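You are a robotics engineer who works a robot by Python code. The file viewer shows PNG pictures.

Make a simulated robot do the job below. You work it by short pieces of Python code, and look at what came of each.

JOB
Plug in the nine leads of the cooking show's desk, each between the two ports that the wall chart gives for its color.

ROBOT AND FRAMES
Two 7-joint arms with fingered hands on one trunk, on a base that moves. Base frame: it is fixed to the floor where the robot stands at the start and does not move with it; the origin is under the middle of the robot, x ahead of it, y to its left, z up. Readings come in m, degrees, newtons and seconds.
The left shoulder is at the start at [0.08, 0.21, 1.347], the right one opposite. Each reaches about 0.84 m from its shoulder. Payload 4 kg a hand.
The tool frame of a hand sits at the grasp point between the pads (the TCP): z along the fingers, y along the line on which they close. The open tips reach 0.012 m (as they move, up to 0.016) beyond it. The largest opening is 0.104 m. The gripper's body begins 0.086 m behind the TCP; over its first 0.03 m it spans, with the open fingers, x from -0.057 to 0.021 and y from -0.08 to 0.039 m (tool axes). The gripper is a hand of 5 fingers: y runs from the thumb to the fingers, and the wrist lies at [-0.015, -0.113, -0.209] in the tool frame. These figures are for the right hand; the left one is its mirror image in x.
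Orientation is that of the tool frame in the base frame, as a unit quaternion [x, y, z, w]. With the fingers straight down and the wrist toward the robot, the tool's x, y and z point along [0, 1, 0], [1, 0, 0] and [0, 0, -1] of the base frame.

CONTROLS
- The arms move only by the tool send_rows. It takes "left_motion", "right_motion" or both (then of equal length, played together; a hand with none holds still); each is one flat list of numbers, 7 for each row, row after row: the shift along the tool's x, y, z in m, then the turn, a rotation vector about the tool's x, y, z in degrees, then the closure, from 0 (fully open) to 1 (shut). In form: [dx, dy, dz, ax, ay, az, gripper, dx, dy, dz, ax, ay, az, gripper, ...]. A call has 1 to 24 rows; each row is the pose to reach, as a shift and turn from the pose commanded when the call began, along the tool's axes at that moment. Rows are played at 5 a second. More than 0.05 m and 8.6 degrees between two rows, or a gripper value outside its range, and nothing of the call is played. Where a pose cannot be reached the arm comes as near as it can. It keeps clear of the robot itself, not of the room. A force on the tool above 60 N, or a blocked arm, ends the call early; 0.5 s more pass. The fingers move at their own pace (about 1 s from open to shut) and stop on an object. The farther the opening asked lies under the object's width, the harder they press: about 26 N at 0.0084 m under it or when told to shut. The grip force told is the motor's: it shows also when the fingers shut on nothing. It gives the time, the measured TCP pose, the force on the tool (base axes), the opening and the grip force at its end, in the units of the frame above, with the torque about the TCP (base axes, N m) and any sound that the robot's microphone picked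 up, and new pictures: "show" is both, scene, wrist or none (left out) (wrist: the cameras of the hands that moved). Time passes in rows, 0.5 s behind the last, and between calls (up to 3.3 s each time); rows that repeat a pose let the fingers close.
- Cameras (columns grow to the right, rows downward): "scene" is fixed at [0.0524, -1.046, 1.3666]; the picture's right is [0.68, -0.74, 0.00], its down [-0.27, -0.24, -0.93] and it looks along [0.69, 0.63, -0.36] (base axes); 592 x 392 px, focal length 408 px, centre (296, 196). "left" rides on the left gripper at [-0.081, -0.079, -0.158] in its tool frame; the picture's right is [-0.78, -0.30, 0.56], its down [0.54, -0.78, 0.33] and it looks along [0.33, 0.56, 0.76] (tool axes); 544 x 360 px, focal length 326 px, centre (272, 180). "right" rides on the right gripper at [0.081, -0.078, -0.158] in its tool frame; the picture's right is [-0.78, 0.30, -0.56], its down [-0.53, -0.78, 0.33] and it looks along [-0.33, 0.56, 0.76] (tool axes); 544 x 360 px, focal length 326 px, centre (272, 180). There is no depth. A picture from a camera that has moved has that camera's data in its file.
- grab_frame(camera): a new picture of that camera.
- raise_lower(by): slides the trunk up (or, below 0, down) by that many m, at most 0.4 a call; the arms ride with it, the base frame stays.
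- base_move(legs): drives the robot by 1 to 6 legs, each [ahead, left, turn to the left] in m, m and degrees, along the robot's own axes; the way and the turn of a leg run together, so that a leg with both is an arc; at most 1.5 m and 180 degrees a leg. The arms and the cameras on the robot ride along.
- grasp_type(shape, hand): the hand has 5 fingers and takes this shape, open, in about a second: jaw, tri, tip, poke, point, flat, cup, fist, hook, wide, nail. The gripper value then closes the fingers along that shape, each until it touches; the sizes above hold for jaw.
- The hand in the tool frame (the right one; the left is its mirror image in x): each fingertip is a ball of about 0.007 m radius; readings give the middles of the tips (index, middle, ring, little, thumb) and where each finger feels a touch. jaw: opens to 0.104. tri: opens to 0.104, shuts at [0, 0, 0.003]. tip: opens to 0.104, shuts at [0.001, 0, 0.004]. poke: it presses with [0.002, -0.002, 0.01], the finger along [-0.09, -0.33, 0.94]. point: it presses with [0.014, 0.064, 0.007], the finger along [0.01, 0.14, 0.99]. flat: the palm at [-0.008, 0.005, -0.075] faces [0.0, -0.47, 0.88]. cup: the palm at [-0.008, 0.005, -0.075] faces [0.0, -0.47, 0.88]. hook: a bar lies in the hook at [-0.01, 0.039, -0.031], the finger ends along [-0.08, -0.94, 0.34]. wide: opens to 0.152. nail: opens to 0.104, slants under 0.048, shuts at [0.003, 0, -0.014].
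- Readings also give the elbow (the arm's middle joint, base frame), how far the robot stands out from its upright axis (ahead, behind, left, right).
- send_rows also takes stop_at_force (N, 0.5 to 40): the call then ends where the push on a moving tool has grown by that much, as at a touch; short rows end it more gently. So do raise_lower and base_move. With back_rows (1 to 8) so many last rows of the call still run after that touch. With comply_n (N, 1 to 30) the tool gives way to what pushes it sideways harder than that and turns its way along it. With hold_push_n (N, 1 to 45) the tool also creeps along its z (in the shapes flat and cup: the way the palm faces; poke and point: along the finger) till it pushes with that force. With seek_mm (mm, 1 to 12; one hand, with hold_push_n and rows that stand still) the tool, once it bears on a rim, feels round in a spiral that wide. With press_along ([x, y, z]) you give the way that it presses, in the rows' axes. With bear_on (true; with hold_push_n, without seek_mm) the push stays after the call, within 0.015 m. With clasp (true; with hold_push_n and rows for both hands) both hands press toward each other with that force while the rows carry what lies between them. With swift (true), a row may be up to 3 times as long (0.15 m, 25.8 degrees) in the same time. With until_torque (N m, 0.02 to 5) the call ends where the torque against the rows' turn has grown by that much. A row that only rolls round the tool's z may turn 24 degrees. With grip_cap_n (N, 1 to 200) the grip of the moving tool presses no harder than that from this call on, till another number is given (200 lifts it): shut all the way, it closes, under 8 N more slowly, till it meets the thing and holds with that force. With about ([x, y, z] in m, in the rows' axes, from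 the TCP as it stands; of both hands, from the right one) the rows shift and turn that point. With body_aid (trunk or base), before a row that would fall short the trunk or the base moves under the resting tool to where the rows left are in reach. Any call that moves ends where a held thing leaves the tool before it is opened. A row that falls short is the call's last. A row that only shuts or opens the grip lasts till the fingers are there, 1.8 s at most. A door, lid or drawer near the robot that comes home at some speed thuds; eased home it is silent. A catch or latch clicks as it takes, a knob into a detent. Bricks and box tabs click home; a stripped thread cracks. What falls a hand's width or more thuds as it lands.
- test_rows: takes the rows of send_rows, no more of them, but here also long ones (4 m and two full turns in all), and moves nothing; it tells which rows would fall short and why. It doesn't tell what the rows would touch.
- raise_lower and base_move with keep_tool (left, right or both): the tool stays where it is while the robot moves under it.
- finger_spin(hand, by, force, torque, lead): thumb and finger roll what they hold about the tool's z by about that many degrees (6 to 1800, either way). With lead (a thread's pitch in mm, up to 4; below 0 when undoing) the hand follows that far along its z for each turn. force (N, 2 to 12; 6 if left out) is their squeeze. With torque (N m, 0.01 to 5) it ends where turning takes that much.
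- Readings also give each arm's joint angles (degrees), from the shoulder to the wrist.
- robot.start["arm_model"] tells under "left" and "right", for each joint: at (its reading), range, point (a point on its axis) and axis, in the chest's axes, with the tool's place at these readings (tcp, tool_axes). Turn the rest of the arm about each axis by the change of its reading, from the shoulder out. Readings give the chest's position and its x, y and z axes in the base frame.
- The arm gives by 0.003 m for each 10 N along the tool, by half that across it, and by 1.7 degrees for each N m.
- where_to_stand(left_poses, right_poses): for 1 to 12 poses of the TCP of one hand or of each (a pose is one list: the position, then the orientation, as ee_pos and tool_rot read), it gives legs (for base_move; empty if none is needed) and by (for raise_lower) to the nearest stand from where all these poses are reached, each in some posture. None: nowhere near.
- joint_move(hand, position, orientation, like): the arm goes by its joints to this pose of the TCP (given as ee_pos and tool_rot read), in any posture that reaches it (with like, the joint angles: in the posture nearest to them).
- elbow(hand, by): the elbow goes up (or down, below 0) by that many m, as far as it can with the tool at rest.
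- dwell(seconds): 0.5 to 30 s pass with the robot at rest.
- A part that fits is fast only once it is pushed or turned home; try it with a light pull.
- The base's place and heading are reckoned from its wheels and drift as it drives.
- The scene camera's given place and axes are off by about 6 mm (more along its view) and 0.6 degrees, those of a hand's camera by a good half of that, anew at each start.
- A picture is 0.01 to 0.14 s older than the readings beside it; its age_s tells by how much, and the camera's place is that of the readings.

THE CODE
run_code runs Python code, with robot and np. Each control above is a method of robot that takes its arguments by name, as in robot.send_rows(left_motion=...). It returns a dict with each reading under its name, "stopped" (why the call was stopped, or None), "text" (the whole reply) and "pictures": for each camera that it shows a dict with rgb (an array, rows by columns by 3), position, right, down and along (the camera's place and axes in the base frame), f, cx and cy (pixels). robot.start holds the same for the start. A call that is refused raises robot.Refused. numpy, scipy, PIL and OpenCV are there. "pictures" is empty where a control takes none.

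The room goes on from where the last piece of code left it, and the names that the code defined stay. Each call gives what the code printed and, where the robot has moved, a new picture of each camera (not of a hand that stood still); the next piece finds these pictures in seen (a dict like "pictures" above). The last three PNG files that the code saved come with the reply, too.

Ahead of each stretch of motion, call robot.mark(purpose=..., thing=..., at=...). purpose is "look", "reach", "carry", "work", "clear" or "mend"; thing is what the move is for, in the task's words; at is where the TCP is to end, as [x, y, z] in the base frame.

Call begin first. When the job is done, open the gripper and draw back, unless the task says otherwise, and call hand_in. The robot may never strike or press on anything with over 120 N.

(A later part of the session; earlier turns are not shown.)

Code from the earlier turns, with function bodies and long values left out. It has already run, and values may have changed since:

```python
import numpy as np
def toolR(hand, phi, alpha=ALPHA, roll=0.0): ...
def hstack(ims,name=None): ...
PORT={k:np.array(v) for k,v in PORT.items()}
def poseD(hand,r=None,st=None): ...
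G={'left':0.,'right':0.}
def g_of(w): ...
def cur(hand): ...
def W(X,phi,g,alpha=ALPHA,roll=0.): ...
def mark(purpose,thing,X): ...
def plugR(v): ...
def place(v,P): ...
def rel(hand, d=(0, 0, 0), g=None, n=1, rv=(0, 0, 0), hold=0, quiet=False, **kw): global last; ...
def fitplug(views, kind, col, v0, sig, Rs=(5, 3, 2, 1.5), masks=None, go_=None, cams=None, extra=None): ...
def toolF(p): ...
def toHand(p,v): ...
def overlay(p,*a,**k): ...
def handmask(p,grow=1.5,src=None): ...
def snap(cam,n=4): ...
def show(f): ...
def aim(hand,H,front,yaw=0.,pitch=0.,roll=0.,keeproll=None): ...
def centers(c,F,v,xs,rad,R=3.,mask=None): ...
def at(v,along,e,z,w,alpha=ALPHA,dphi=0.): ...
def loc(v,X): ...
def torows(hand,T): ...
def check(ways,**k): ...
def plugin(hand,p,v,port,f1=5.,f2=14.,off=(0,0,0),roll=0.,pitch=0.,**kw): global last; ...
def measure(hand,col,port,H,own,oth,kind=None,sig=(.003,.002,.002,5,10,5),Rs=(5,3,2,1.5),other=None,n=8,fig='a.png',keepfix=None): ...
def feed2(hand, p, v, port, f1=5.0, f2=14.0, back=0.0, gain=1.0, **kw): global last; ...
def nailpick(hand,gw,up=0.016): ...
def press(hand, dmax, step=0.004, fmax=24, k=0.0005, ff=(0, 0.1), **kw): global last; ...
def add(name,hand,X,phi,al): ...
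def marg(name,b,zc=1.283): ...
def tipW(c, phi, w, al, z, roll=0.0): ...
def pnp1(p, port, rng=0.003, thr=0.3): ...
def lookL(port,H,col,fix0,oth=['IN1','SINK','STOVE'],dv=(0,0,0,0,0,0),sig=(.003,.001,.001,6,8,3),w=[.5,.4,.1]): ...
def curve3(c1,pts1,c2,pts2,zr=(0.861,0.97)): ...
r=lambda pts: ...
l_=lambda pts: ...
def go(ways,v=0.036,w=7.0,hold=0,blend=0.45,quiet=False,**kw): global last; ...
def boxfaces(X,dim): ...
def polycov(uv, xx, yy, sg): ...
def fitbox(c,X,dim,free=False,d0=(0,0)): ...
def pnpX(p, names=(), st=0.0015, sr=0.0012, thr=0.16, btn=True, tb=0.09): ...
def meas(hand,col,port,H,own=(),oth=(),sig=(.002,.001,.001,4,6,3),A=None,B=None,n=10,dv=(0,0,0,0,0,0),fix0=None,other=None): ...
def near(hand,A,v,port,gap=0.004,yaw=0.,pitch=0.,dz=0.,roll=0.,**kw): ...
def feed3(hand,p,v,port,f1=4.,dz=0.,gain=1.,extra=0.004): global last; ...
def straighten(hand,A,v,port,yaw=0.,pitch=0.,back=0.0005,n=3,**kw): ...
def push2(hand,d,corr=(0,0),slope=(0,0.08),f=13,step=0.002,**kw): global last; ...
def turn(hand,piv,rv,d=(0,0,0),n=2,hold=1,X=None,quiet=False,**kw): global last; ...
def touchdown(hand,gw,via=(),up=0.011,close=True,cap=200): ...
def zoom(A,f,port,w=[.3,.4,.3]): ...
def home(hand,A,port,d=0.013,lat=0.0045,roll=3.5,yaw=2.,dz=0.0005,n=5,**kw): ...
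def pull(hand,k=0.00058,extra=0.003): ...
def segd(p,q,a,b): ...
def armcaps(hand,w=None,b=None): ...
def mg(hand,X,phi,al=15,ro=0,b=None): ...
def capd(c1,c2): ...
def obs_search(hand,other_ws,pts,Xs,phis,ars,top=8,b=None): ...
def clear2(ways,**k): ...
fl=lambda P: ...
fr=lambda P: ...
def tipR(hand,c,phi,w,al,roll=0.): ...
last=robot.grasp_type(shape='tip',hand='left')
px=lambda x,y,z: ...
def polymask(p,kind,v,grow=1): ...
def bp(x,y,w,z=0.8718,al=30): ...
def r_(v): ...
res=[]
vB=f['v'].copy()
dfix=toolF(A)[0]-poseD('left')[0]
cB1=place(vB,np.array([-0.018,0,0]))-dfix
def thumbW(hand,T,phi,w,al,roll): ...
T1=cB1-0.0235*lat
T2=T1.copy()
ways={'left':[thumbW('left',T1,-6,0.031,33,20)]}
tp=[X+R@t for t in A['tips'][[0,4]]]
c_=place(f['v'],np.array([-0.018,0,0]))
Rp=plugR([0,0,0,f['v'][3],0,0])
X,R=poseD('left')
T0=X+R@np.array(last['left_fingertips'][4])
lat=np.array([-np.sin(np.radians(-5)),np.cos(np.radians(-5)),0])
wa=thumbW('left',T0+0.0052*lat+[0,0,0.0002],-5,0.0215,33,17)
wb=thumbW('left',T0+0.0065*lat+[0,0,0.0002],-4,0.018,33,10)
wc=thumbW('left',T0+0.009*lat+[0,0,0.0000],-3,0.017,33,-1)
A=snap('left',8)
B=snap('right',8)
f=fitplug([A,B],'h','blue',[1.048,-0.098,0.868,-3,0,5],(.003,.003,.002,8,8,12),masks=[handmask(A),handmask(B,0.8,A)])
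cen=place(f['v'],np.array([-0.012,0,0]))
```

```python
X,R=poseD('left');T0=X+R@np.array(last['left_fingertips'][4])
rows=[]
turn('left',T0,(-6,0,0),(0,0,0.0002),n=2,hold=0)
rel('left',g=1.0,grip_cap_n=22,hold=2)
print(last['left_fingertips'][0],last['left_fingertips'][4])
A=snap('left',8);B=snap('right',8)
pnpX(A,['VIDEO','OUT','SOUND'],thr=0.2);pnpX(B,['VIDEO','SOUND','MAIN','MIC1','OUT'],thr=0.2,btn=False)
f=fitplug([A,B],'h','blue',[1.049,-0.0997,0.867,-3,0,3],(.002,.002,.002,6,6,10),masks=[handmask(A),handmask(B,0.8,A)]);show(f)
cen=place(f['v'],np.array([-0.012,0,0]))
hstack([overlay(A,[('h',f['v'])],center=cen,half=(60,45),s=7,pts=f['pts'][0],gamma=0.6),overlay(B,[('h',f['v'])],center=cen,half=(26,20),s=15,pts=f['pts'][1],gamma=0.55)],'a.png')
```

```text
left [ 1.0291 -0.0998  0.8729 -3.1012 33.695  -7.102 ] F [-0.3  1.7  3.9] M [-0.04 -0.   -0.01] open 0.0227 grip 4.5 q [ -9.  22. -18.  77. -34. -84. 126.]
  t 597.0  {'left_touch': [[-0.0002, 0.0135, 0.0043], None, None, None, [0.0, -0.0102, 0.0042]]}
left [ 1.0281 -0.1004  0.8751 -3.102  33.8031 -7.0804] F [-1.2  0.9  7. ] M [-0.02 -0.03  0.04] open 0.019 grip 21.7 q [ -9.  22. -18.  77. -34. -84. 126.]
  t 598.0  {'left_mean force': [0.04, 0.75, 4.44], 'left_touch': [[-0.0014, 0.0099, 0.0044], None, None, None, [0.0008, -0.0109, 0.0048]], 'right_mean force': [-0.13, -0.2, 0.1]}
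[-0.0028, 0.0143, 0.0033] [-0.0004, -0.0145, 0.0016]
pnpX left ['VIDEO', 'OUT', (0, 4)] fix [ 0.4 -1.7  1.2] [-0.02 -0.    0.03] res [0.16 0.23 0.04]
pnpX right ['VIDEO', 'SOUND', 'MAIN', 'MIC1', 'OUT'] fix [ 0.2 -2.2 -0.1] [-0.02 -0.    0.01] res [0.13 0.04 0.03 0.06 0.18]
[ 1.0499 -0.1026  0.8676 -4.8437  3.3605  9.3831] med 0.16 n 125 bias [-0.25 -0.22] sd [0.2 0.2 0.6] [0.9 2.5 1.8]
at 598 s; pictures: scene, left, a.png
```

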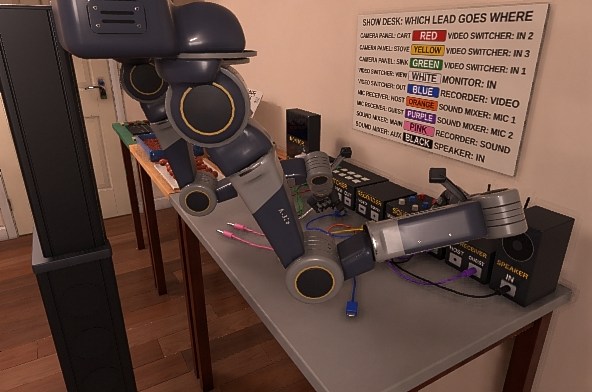

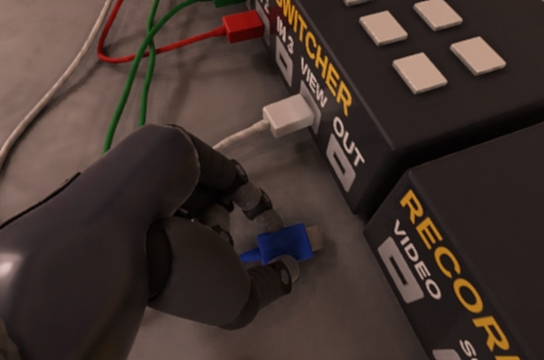

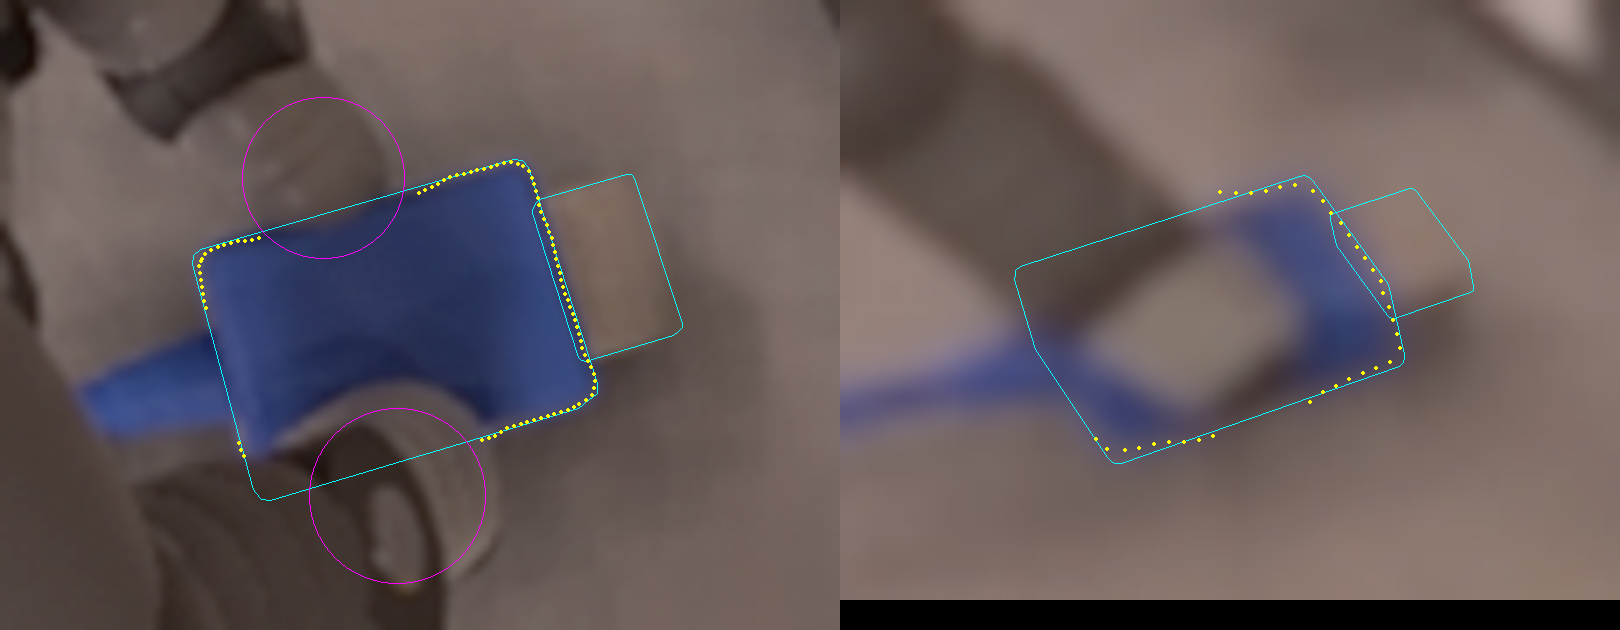

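```python
turn('left',poseD('left')[0],(4,0,0),(0,0,-0.0030),n=2,hold=2,grip_cap_n=3)
def tipsD(h):
    X,R=poseD(h);tp=np.array(last[h+'_fingertips']);tc=last.get(h+'_touch') or [None]*5
    for i in (0,4): print('  tip',i,np.round(X+R@tp[i],4),'touch',None if tc[i] is None else np.round(X+R@tc[i],4), None if tc[i] is None else np.round(R@(tc[i]-tp[i])*1e3,1))
tipsD('left')
```

```text
left [ 1.0278 -0.0995  0.8763 -3.3313 33.7911 -3.1094] F [-2.1  0.8 13.7] M [-0.11 -0.03 -0.05] open 0.0212 grip 2.4 q [-10.  22. -19.  75. -38. -85. 127.]
  t 599.3  {'left_mean force': [-1.38, 0.93, 14.2], 'left_touch': [[0.0004, 0.0103, 0.0041], None, None, None, [-0.0011, -0.0093, 0.005]], 'right_mean force': [-0.03, -0.15, -0.01]}
  tip 0 [ 1.0314 -0.085   0.8737] touch [ 1.0303 -0.0895  0.8721] [-1.1 -4.5 -1.6]
  tip 4 [ 1.0302 -0.1095  0.8771] touch [ 1.0309 -0.1091  0.8733] [ 0.8  0.3 -3.9]
at 599 s; pictures: scene, left
```

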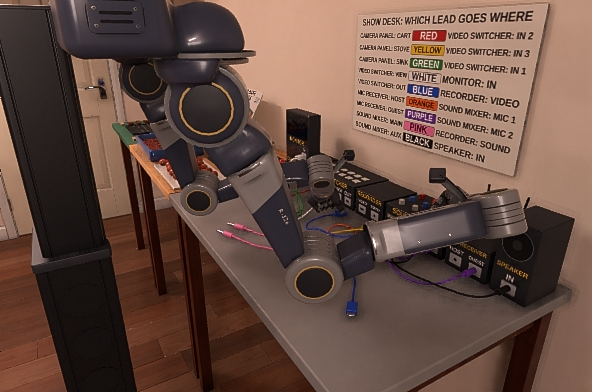

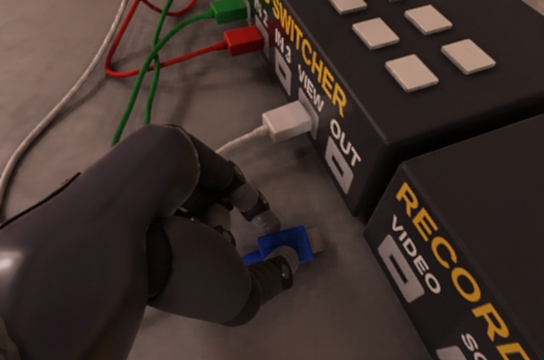

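```python
G['left']=g_of(0.031)
turn('left',poseD('left')[0],(21,0,0),(0.001,-0.004,0.0150),n=4,hold=1)
tipsD('left')
A=snap('left',8);B=snap('right',8)
pnpX(A,['VIDEO','OUT','SOUND'],thr=0.2);pnpX(B,['VIDEO','SOUND','MAIN','MIC1','OUT'],thr=0.2,btn=False)
res=[]
for ro in (5,30):
  for l in (-0.098,-0.103):
    f=fitplug([A,B],'h','blue',[1.049,l,0.867+ro*0.00013,-4,0,ro],(.003,.003,.001,8,6,12),masks=[handmask(A),handmask(B,0.8,A)]);show(f);res.append(f)
f=max(res,key=lambda f:f['n']/(f['med']+0.1))
cen=place(f['v'],np.array([-0.012,0,0]))
hstack([overlay(A,[('h',f['v'])],center=cen,half=(60,45),s=7,pts=f['pts'][0],gamma=0.6),overlay(B,[('h',f['v'])],center=cen,half=(26,20),s=15,pts=f['pts'][1],gamma=0.55)],'a.png')
```

```text
left [ 1.0272 -0.103   0.8838 -3.3308 32.0023 18.0338] F [-0.2  0.5  0.3] M [-0.    0.01  0.  ] open 0.0293 grip 0.0 q [-16.  28. -25.  62. -51. -94. 130.]
  t 600.8  
  tip 0 [ 1.0307 -0.0816  0.8879] touch None None
  tip 4 [ 1.028  -0.1235  0.8748] touch None None
pnpX left ['VIDEO', 'OUT', 'SOUND', (0, 3), (0, 4), (1, 3), (1, 4)] fix [ 1.2 -2.2  1.2] [-0.17  0.02  0.21] res [0.18 0.28 0.27 0.19 0.3  0.37 0.45]
pnpX right ['VIDEO', 'SOUND', 'MAIN', 'MIC1', 'OUT'] fix [ 0.2 -2.6  0. ] [-0.01 -0.    0.02] res [0.12 0.12 0.1  0.07 0.1 ]
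[ 1.0509 -0.0985  0.8681 -8.2139  0.1269 -7.3841] med 0.22 n 75 bias [0.32 0.32] sd [0.2 0.9 0.8] [1.4 2.4 4.4]
[ 1.0503 -0.1043  0.8691 -8.6845  3.1271 -7.0061] med 0.14 n 121 bias [0.1  0.09] sd [0.2 0.7 0.8] [0.8 1.1 2.1]
[ 1.0499 -0.1036  0.8676 -5.4312 -9.9922 13.999 ] med 0.23 n 101 bias [-0.59  0.15] sd [0.2 0.7 0.8] [1.5 2.  4.4]
[ 1.0496 -0.105   0.8701 -4.1263 -2.075  44.7286] med 0.21 n 128 bias [ 0.03 -0.12] sd [0.3 0.7 0.8] [2.8 2.9 2.3]
at 601 s; pictures: scene, left, a.png
```

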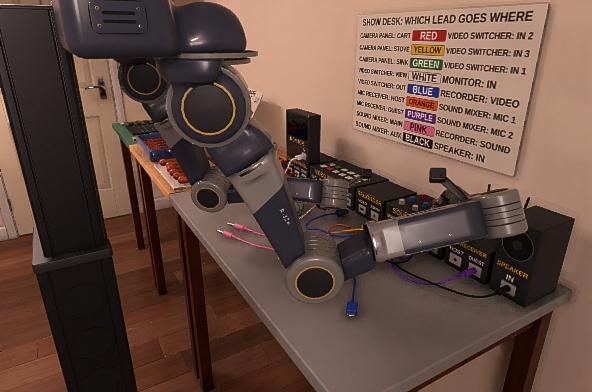

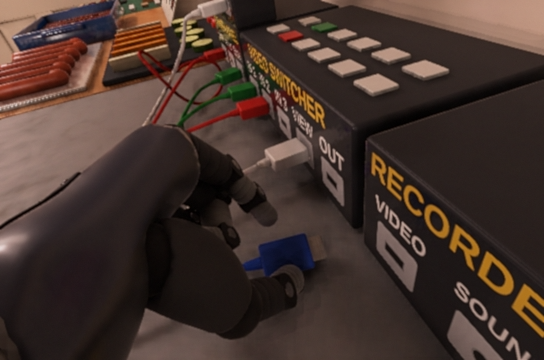

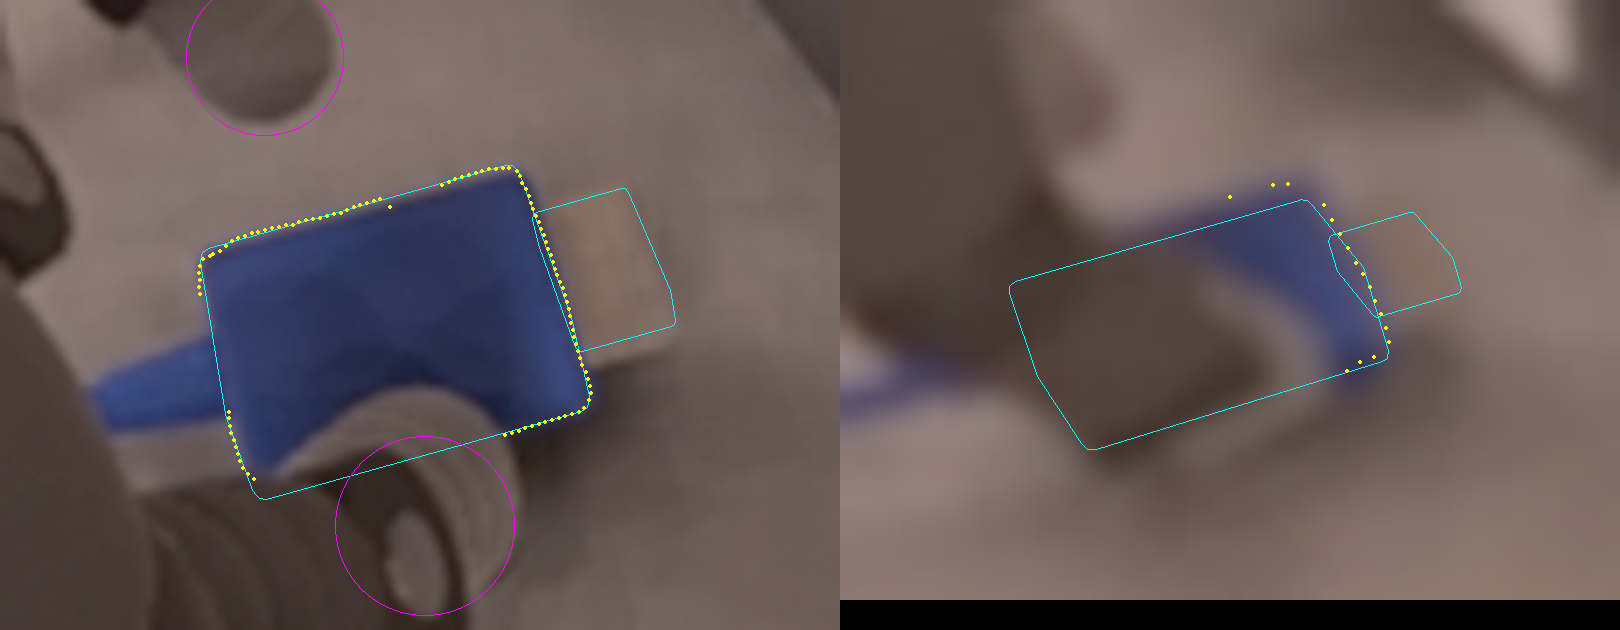

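```python
f=fitplug([A,B],'h','blue',[1.0496,-0.1045,0.8712,-5,0,36],(.002,.003,.0007,4,2,4),masks=[handmask(A),handmask(B,0.8,A)]);show(f)
dfix=toolF(A)[0]-poseD('left')[0];cB1=place(f['v'],np.array([-0.018,0,0]))-dfix;print(cB1,dfix)
T=cB1-0.0235*lat
T1=T.copy();T1[2]=0.8725;T2=T.copy();T2[2]=0.866
go({'left':[thumbW('left',T1,-4,0.031,33,18),thumbW('left',T2,-4,0.031,33,18)]},v=0.002,stop_at_force=1.5);tipsD('left')
X,R=poseD('left');T0=X+R@np.array(last['left_fingertips'][4])
dz=np.array([0,0,-0.0010])
wa=thumbW('left',T0+0.0040*lat+dz,-4,0.0215,33,17)
wb=thumbW('left',T0+0.0055*lat+dz,-4,0.019,33,10)
wc=thumbW('left',T0+0.0075*lat+dz*1.4,-4,0.019,33,1)
go({'left':[wa,wb,wc]},v=0.004,w=3.5,grip_cap_n=2,hold=1);tipsD('left')
A=snap('left',8);B=snap('right',8)
pnpX(A,['VIDEO','OUT','SOUND'],thr=0.2);pnpX(B,['VIDEO','SOUND','MAIN','MIC1','OUT'],thr=0.2,btn=False)
f=fitplug([A,B],'h','blue',[1.0495,-0.102,0.868,-4,0,12],(.003,.003,.001,8,5,10),masks=[handmask(A),handmask(B,0.8,A)]);show(f)
cen=place(f['v'],np.array([-0.012,0,0]))
hstack([overlay(A,[('h',f['v'])],center=cen,half=(60,45),s=7,pts=f['pts'][0],gamma=0.6),overlay(B,[('h',f['v'])],center=cen,half=(26,20),s=15,pts=f['pts'][1],gamma=0.55)],'a.png')
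```

```text
[ 1.0495 -0.1061  0.8707 -5.8347 -0.7755 32.5753] med 0.19 n 128 bias [-0.14 -0.14] sd [0.2 0.5 0.6] [1.5 1.7 1.8]
[ 1.0294 -0.1021  0.872 ] [ 0.0022 -0.0022 -0.001 ]
left [ 1.0285 -0.1042  0.8806 -3.8571 32.9541 18.0608] F [0.5 0.7 1.7] M [-0.02  0.    0.02] open 0.0284 grip 0.2 q [-16.  27. -25.  61. -52. -93. 131.]
  t 602.4 stopped in row 6 (left hand): the force on the tool changed by as much as was asked; the commanded pose now lies on the row's line, as far along as the tool got {'left_touch': [None, None, None, None, [0.0062, -0.0236, 0.0119]]}
  tip 0 [ 1.0327 -0.0807  0.8844] touch None None
  tip 4 [ 1.0292 -0.1259  0.8709] touch [ 1.0285 -0.1225  0.8606] [ -0.7   3.3 -10.4]
left [ 1.0293 -0.1026  0.8711 -4.3962 33.3354  0.9046] F [-0.3 -0.7  4.1] M [-0.06 -0.03  0.02] open 0.0249 grip 2.2 q [-11.  23. -20.  72. -40. -85. 128.]
  t 604.6  {'left_touch': [None, None, None, None, [0.0025, -0.0188, 0.0109]]}
  tip 0 [ 1.0337 -0.0838  0.8686] touch None None
  tip 4 [ 1.0308 -0.1215  0.869 ] touch [ 1.0318 -0.1214  0.8603] [ 1.   0.1 -8.7]
pnpX left ['VIDEO', 'OUT', (0, 4)] fix [ 1.3 -2.1 -1.4] [-0.01  0.01 -0.  ] res [0.09 0.21 0.29]
pnpX right ['VIDEO', 'SOUND', 'MAIN', 'MIC1', 'OUT'] fix [ 0.1 -2.4  0. ] [-0.02 -0.    0.01] res [0.14 0.03 0.07 0.08 0.16]
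[ 1.0493 -0.1055  0.8677 -5.6099  1.8285  8.8462] med 0.2 n 141 bias [-0.34 -0.29] sd [0.2 0.3 0.7] [0.8 1.9 2.6]
at 605 s; pictures: scene, left, a.png
```

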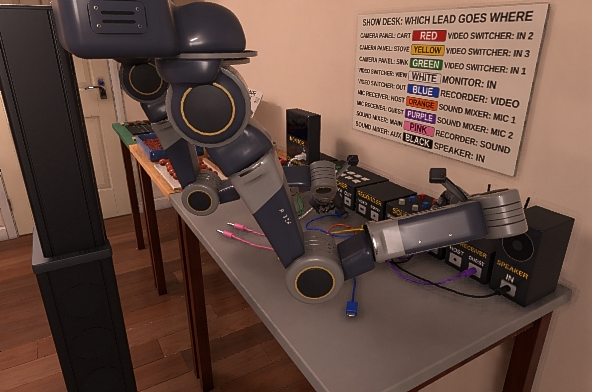

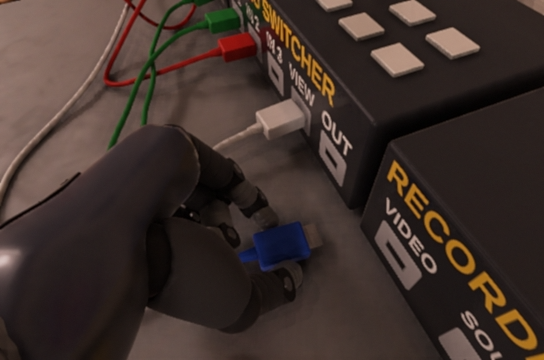

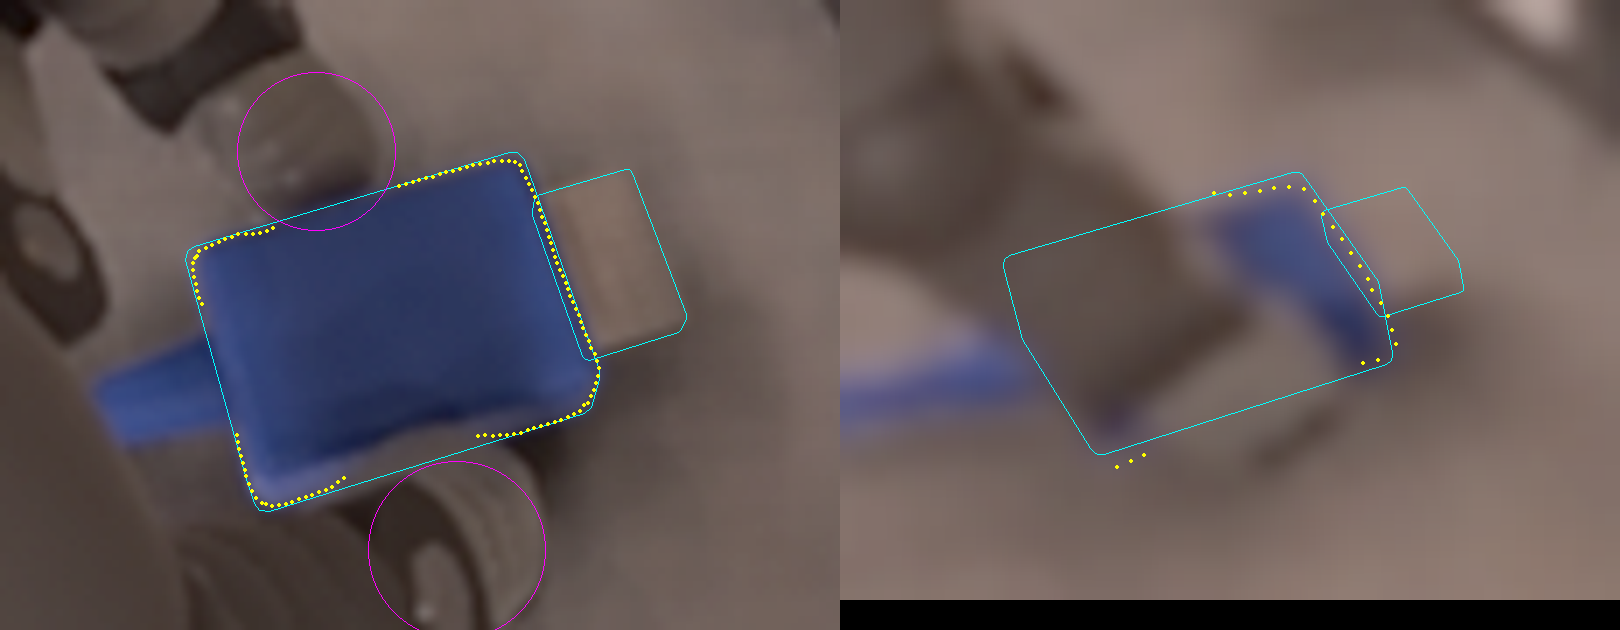

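```python
rel('left',(0,0,0.0004),g=1.0,grip_cap_n=22,hold=2);tipsD('left')
A=snap('left',8);B=snap('right',8)
pnpX(A,['VIDEO','OUT','SOUND'],thr=0.2);pnpX(B,['VIDEO','SOUND','MAIN','MIC1','OUT'],thr=0.2,btn=False)
f=fitplug([A,B],'h','blue',f['v'],(.003,.003,.001,8,5,10),masks=[handmask(A),handmask(B,0.8,A)]);show(f)
cen=place(f['v'],np.array([-0.012,0,0]))
hstack([overlay(A,[('h',f['v'])],center=cen,half=(60,45),s=7,pts=f['pts'][0],gamma=0.6),overlay(B,[('h',f['v'])],center=cen,half=(26,20),s=15,pts=f['pts'][1],gamma=0.55)],'a.png')
H=toHand(A,f['v']);print(H[0]);wv=aim('left',H,PORT['VIDEO']-[0.025,0,0]);print(wv,mg('left',wv[:3],wv[3],wv[4],wv[5]))
```

```text
left [ 1.029  -0.1024  0.871  -4.3641 33.3149  1.0125] F [ 0.5 -0.5  2.7] M [0.01 0.   0.03] open 0.0181 grip 11.0 q [-11.  23. -20.  72. -41. -86. 128.]
  t 605.9  {'left_mean force': [-0.01, -0.33, 1.89], 'left_touch': [[0.0, 0.0125, 0.0045], None, None, None, [-0.0018, -0.0106, 0.0034]], 'right_mean force': [0.49, -0.28, 0.22]}
  tip 0 [ 1.0329 -0.0877  0.8686] touch [ 1.0325 -0.0901  0.8675] [-0.4 -2.4 -1.2]
  tip 4 [ 1.0313 -0.117   0.8698] touch [ 1.0316 -0.1132  0.869 ] [ 0.3  3.8 -0.9]
pnpX left ['VIDEO', 'OUT', (0, 4)] fix [ 2.2 -1.3  0.6] [-0.01  0.    0.  ] res [0.09 0.19 0.19]
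pnpX right ['VIDEO', 'SOUND', 'MAIN', 'MIC1', 'OUT'] fix [ 0.1 -2.4 -0. ] [-0.02 -0.    0.01] res [0.18 0.03 0.05 0.06 0.16]
[ 1.0489 -0.1045  0.8665 -3.7841  0.9475  2.3314] med 0.14 n 113 bias [-0.27 -0.04] sd [0.1 0.3 0.5] [0.6 1.4 3.1]
[-0.0132  0.0019  0.0144]
[ 1.0411 -0.1408  0.8893 -0.5125 32.2838 -1.3693  1.    ] 35
at 606 s; pictures: scene, left, a.png
```

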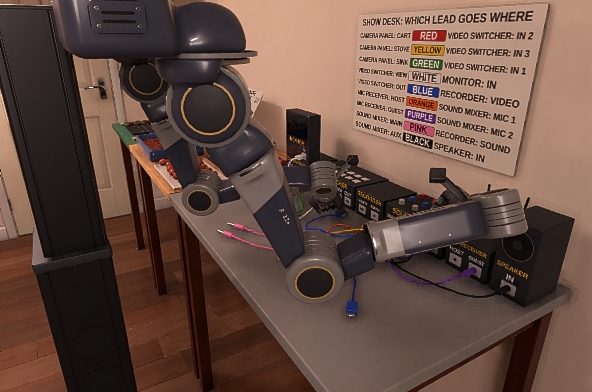

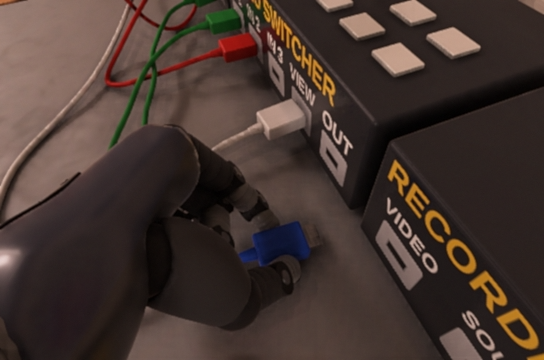

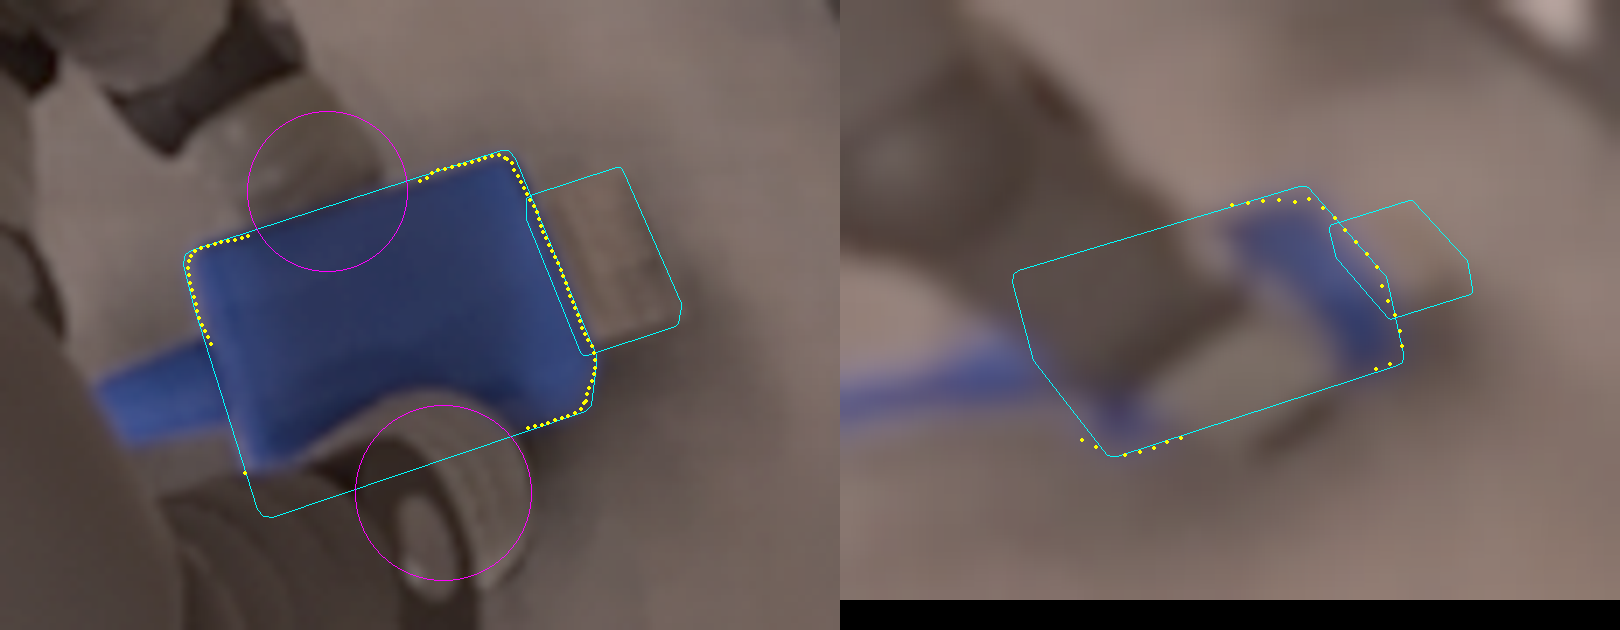

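```python
wv=aim('left',H,PORT['VIDEO']-[0.020,0,0]-[0.001,-0.0015,0],yaw=2);mark('carry','blue plug to RECORDER: VIDEO',wv)
rel('left',g=1.0,grip_cap_n=26,hold=1);tipsD('left')
if last['left_grip_force']>18:
    c0=cur('left');w1=c0.copy();w1[:3]+=[0.001,-0.008,0.012];w1[6]=1
    go({'left':[w1,wv]},v=0.014,hold=2);tipsD('left')
    A,B,f=meas('left','blue','VIDEO',H,own=['OUT','VIDEO','SOUND'],oth=['VIDEO','SOUND','MAIN','MIC1','OUT'])
```

```text
left [ 1.029  -0.1026  0.8711 -4.3641 33.3149  1.0125] F [-0.6  0.4  1.8] M [-0.01  0.02 -0.03] open 0.0191 grip 12.3 q [-11.  23. -20.  72. -41. -86. 128.]
  t 606.5  {'left_mean force': [-0.79, -0.06, 2.09], 'left_touch': [[0.0002, 0.0113, 0.0042], None, None, None, [-0.0004, -0.0113, 0.0039]], 'right_mean force': [0.21, -0.24, 0.29]}
  tip 0 [ 1.0328 -0.088   0.8687] touch [ 1.032  -0.0915  0.8677] [-0.8 -3.5 -1. ]
  tip 4 [ 1.0313 -0.1172  0.8699] touch [ 1.0306 -0.114   0.8679] [-0.6  3.2 -2.1]
at 607 s; pictures: scene
```

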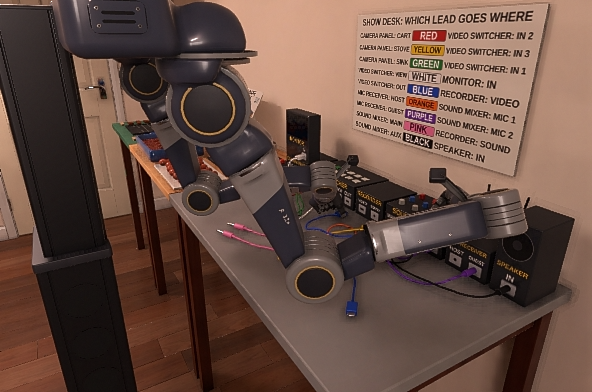

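```python
rel('left',(0.001,-0.003,0.006),n=2,hold=3,grip_cap_n=200);tipsD('left');print(last['text'][:900])
```

```text
left [ 1.0303 -0.1062  0.8782 -4.3641 33.3149  1.0125] F [-0.1 -0.   0. ] M [ 0.01 -0.02 -0.01] open 0.0203 grip 11.8 q [-12.  24. -20.  72. -40. -86. 127.]
  t 607.6  {'left_mean force': [0.27, 0.43, -0.06], 'left_touch': [[-0.0012, 0.0112, 0.0044], None, None, None, [-0.0024, -0.0102, 0.0021]], 'right_mean force': [0.06, 0.08, -0.11]}
  tip 0 [ 1.0337 -0.0916  0.8763] touch [ 1.0345 -0.0953  0.8754] [ 0.9 -3.7 -0.9]
  tip 4 [ 1.0317 -0.1219  0.8769] touch [ 1.0326 -0.1166  0.8776] [0.9 5.2 0.6]
t: 607.6
left_ee_pos: [0.9674, -0.3909, 0.8782]
left_tool_rot: [0.184, 0.94, -0.046, 0.283]
left_wrist_force: [-0.1, 0.0, 0.0]
left_mean force: [0.27, 0.43, -0.06]
left_moment: [0.0, -0.02, -0.01]
left_opening: 0.0203
left_grip_force: 11.8
left_shape: tip
left_fingertips: [[-0.0007, 0.0148, 0.0031], [0.008, -0.0014, -0.0587], [0.0264, -0.0049, -0.0653], [0.0374, -0.0047, -0.0697], [-0.0017, -0.0155, 0.0023]]
left_touch: [[-0.0012, 0.0112, 0.0044], -, -, -, [-0.0024, -0.0102, 0.0021]]
left_joint angles: [-11.9, 23.7, -19.8, 72.4, -40.5, -86.4, 127.2]
left_elbow: [0.6098, -0.2273, 0.9968]
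right_ee_pos: [0.8266, -0.7156, 0.9994]
right_tool_rot: [0.553, 0.752, 0.33, -0.141]
right_wrist_force: [-0.5, 0.5, -0.7]
right_mean force: [0.06, 0.08, -0.11]
right_moment: [-0.01, -0.02, 0.0]
right_opening: 0.0222
right_grip_force: 0.0
right_shape: nail
right_fingertips: [[0.003, 0.0195, -0.0132], [-0.0
at 608 s; pictures: scene, left
```

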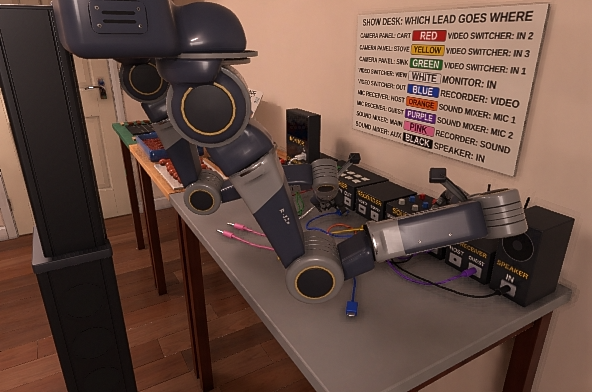

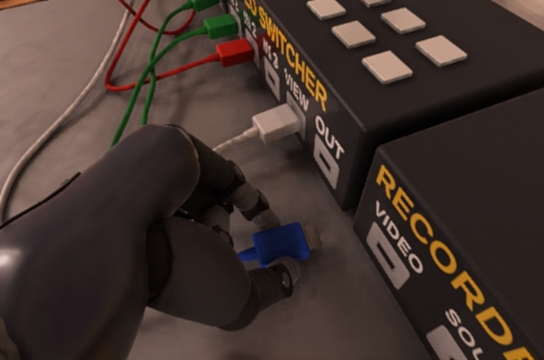

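```python
rel('left',(0.001,-0.003,0.001),g=g_of(0.011),n=1,hold=2);tipsD('left')
```

```text
left [ 1.0333 -0.1101  0.879  -4.3641 33.3149  1.0125] F [0.2 0.4 0.3] M [ 0.02 -0.03  0.01] open 0.0202 grip 11.7 q [-12.  24. -20.  72. -40. -87. 127.]
  t 608.3  {'left_mean force': [0.36, -0.32, -0.15], 'left_touch': [[-0.0011, 0.0108, 0.0044], None, None, None, [-0.0018, -0.0096, 0.0021]], 'right_mean force': [-0.3, -0.22, -0.14]}
  tip 0 [ 1.0367 -0.0955  0.8771] touch [ 1.0374 -0.0996  0.8761] [ 0.7 -4.1 -0.9]
  tip 4 [ 1.0347 -0.1256  0.879 ] touch [ 1.0352 -0.1199  0.8781] [ 0.5  5.7 -0.9]
at 608 s; pictures: scene, left
```

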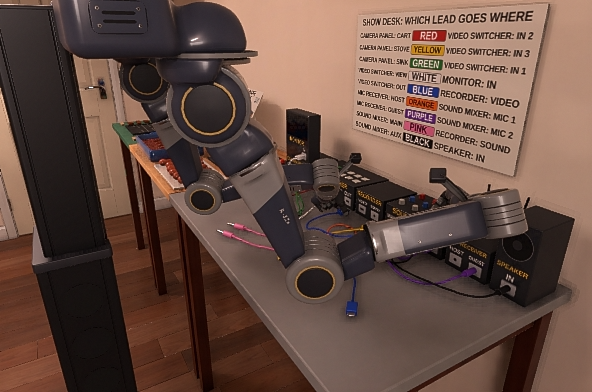

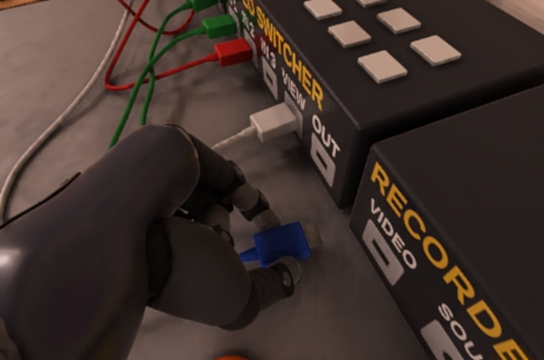

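```python
wv=aim('left',H,PORT['VIDEO']-[0.020,0,0]-[0.001,-0.0015,0],yaw=2);wv[6]=1.0
go({'left':[wv]},v=0.014,hold=1);tipsD('left')
A,B,f=meas('left','blue','VIDEO',H,own=['OUT','VIDEO','SOUND'],oth=['VIDEO','SOUND','MAIN','MIC1','OUT'])
```

```text
left [ 1.0443 -0.1382  0.8892  1.6343 31.9814 -1.4503] F [-0.8  0.4 -0.3] M [-0.02 -0.03 -0.01] open 0.0202 grip 11.7 q [-18.  32. -18.  64. -37. -93. 134.]
  t 609.9  {'left_touch': [[-0.0015, 0.0114, 0.0048], None, None, None, [-0.0018, -0.0094, 0.0015]]}
  tip 0 [ 1.0461 -0.1234  0.8866] touch [ 1.0478 -0.1268  0.8856] [ 1.7 -3.4 -0.9]
  tip 4 [ 1.0473 -0.1534  0.8898] touch [ 1.0469 -0.1475  0.8891] [-0.4  5.9 -0.7]
pnpX left ['OUT', 'VIDEO', 'SOUND', (0, 4), (1, 4)] fix [ 0.2 -1.   0.5] [-0.02  0.01  0.1 ] res [0.37 0.08 0.2  0.23 0.29]
pnpX right ['VIDEO', 'SOUND', 'MAIN', 'MIC1', 'OUT'] fix [ 0.2 -1.4  0.4] [ 0.01 -0.    0.02] res [0.05 0.38 0.01 0.06 0.39]
[ 1.0646 -0.1389  0.8843  2.2342 -1.2464  0.0389] med 0.17 n 116 bias [-0.48  0.1 ] sd [0.1 0.3 0.6] [0.6 1.5 2.3]
pred [ 1.0642 -0.1385  0.8841  2.316  -0.2093 -0.0472]  tip-port mm [-11.4   0.6  -0.1]
at 610 s; pictures: scene, left, a.png
```

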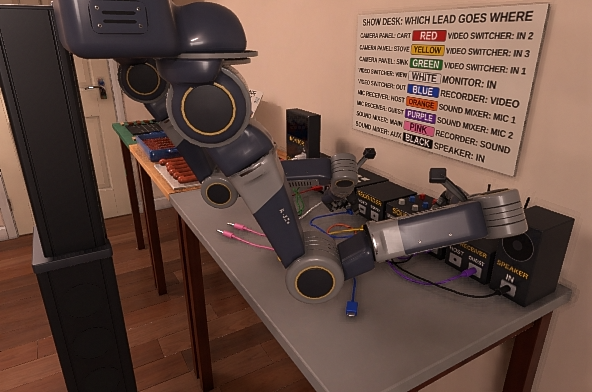

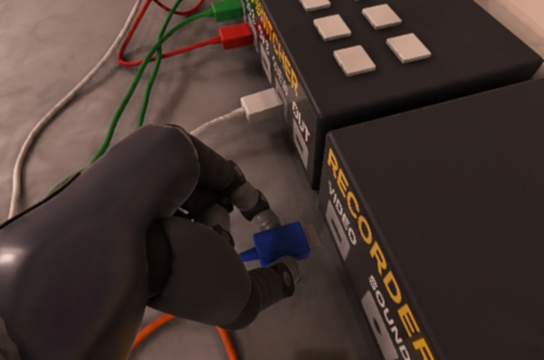

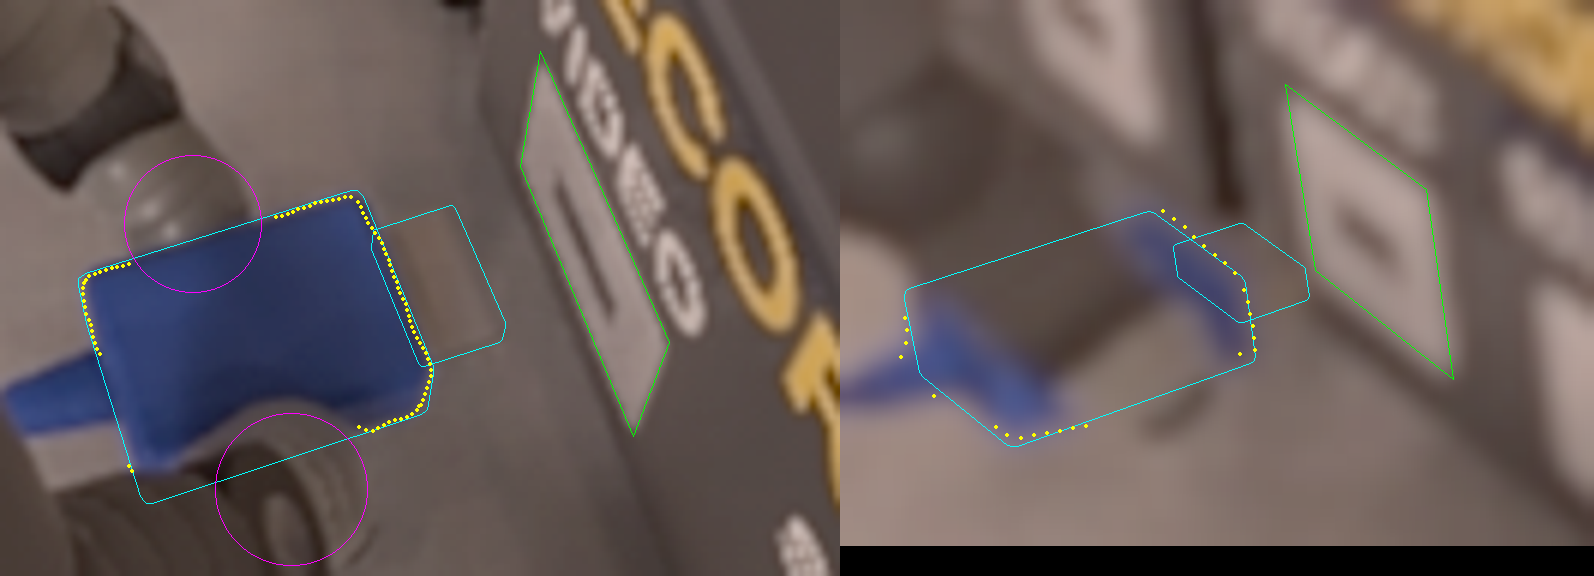

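```python
mark('work','blue plug into RECORDER: VIDEO',cur('left')+[0.02,0,0,0,0,0,0])
v=f['v'].copy();v[1]-=0.0003
H=toHand(A,f['v']);feed3('left',A,v,'VIDEO',f1=3.,dz=0.0006);tipsD('left')
A,B,f=meas('left','blue','VIDEO',H,own=['OUT','SOUND'],oth=['SOUND','MAIN','MIC1','OUT'],fix0=A['fix'])
```

```text
left [ 1.0583 -0.1393  0.8899  1.6343 31.9814 -1.4503] F [-1.6 -0.2 -1.6] M [0.05 0.01 0.01] open 0.0194 grip 16.3 q [-18.  35. -17.  60. -36. -92. 134.]
  t 611.8 stopped in row 6 (left hand): the force on the tool changed by as much as was asked; the commanded pose now lies on the row's line, as far along as the tool got {'left_touch': [[-0.0001, 0.0114, 0.0031], None, None, None, [-0.0022, -0.0101, 0.0018]]}
  tip 0 [ 1.0597 -0.1246  0.8866] touch [ 1.0597 -0.128   0.887 ] [ 0.  -3.4  0.4]
  tip 4 [ 1.0603 -0.1541  0.8889] touch [ 1.0614 -0.1494  0.8898] [1.1 4.8 0.9]
pnpX left ['OUT', 'SOUND', (0, 4), (1, 4)] fix [ 1.  -2.9  1.1] [-0.02  0.    0.09] res [0.32 0.18 0.19 0.24]
pnpX right ['SOUND', 'MAIN', 'MIC1'] fix [ 0.3 -0.9  0.2] [-0.01 -0.    0.  ] res [0.07 0.07 0.07]
[ 1.0776 -0.1396  0.8849  1.1566 -1.5358 -0.587 ] med 0.18 n 118 bias [-0.5   0.04] sd [0.1 0.2 0.5] [0.6 1.5 2.2]
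pred [ 1.0785 -0.1394  0.8846  2.1812 -1.236   0.0766]  tip-port mm [ 1.6 -0.3  0.5]
at 612 s; pictures: scene, left, a.png
```

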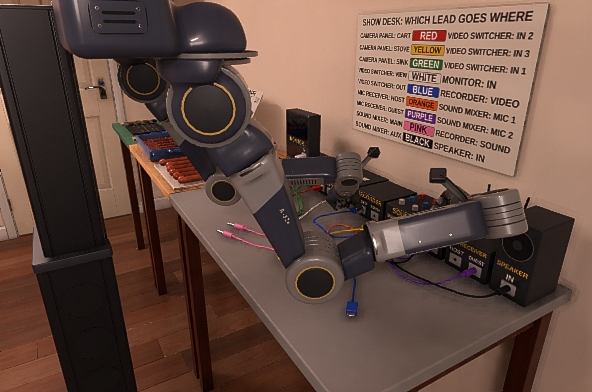

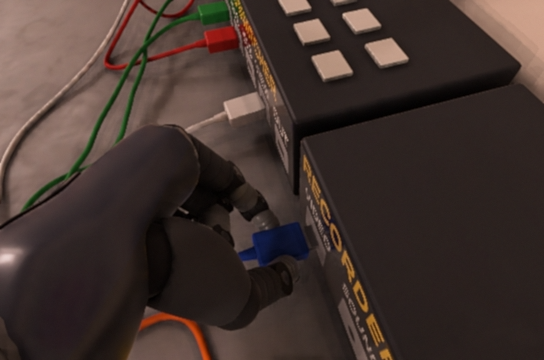

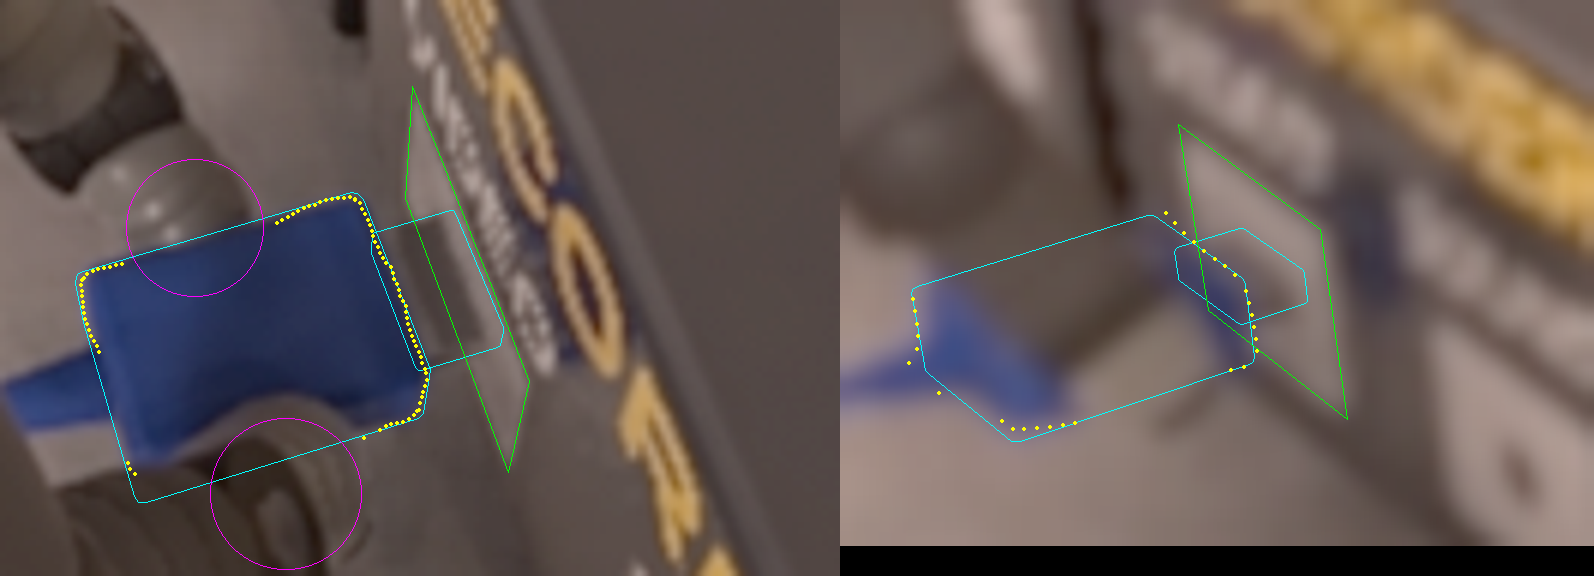

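```python
home('left',A,'VIDEO',roll=2.5,dz=-0.0002);tipsD('left');print(last.get('heard'))
A,B,f=meas('left','blue','VIDEO',toHand(A,f['v']),own=['OUT','SOUND'],oth=['SOUND','MAIN','MIC1','OUT'],fix0=A['fix'],sig=(.004,.002,.0015,5,6,4))
```

```text
left [ 1.0663 -0.1413  0.8881  4.0423 31.5252 -3.6268] F [-9.7  4.7  0.5] M [0.04 0.01 0.06] open 0.0171 grip 26.2 q [-19.  38. -16.  56. -34. -91. 136.]
  t 613.3  {'left_touch': [[-0.0001, 0.0129, 0.0049], None, None, None, [-0.0006, -0.0084, 0.0019]], 'heard': 'snap'}
  tip 0 [ 1.0678 -0.1251  0.8842] touch [ 1.068  -0.1286  0.8832] [ 0.2 -3.5 -1. ]
  tip 4 [ 1.0683 -0.1545  0.887 ] touch [ 1.0684 -0.1497  0.8873] [0.1 4.8 0.3]
snap
pnpX left ['SOUND', (0, 4)] fix [ 1.2 -2.6 -0.4] [-0.01 -0.   -0.01] res [0.01 0.05]
pnpX right ['SOUND', 'MAIN', 'MIC1'] fix [ 0.7 -2.  -0.1] [-0.01 -0.01 -0.01] res [0.04 0.02 0.05]
[ 1.0838 -0.1395  0.884   4.5975 -0.4183 -4.2021] med 0.22 n 84 bias [-0.44 -0.28] sd [0.2 0.3 0.8] [1.  2.  3.3]
pred [ 1.086  -0.1411  0.8835  3.4322 -2.0097 -2.8547]  tip-port mm [ 7.8  0.4 -0.2]
at 613 s; pictures: scene, left, a.png
```

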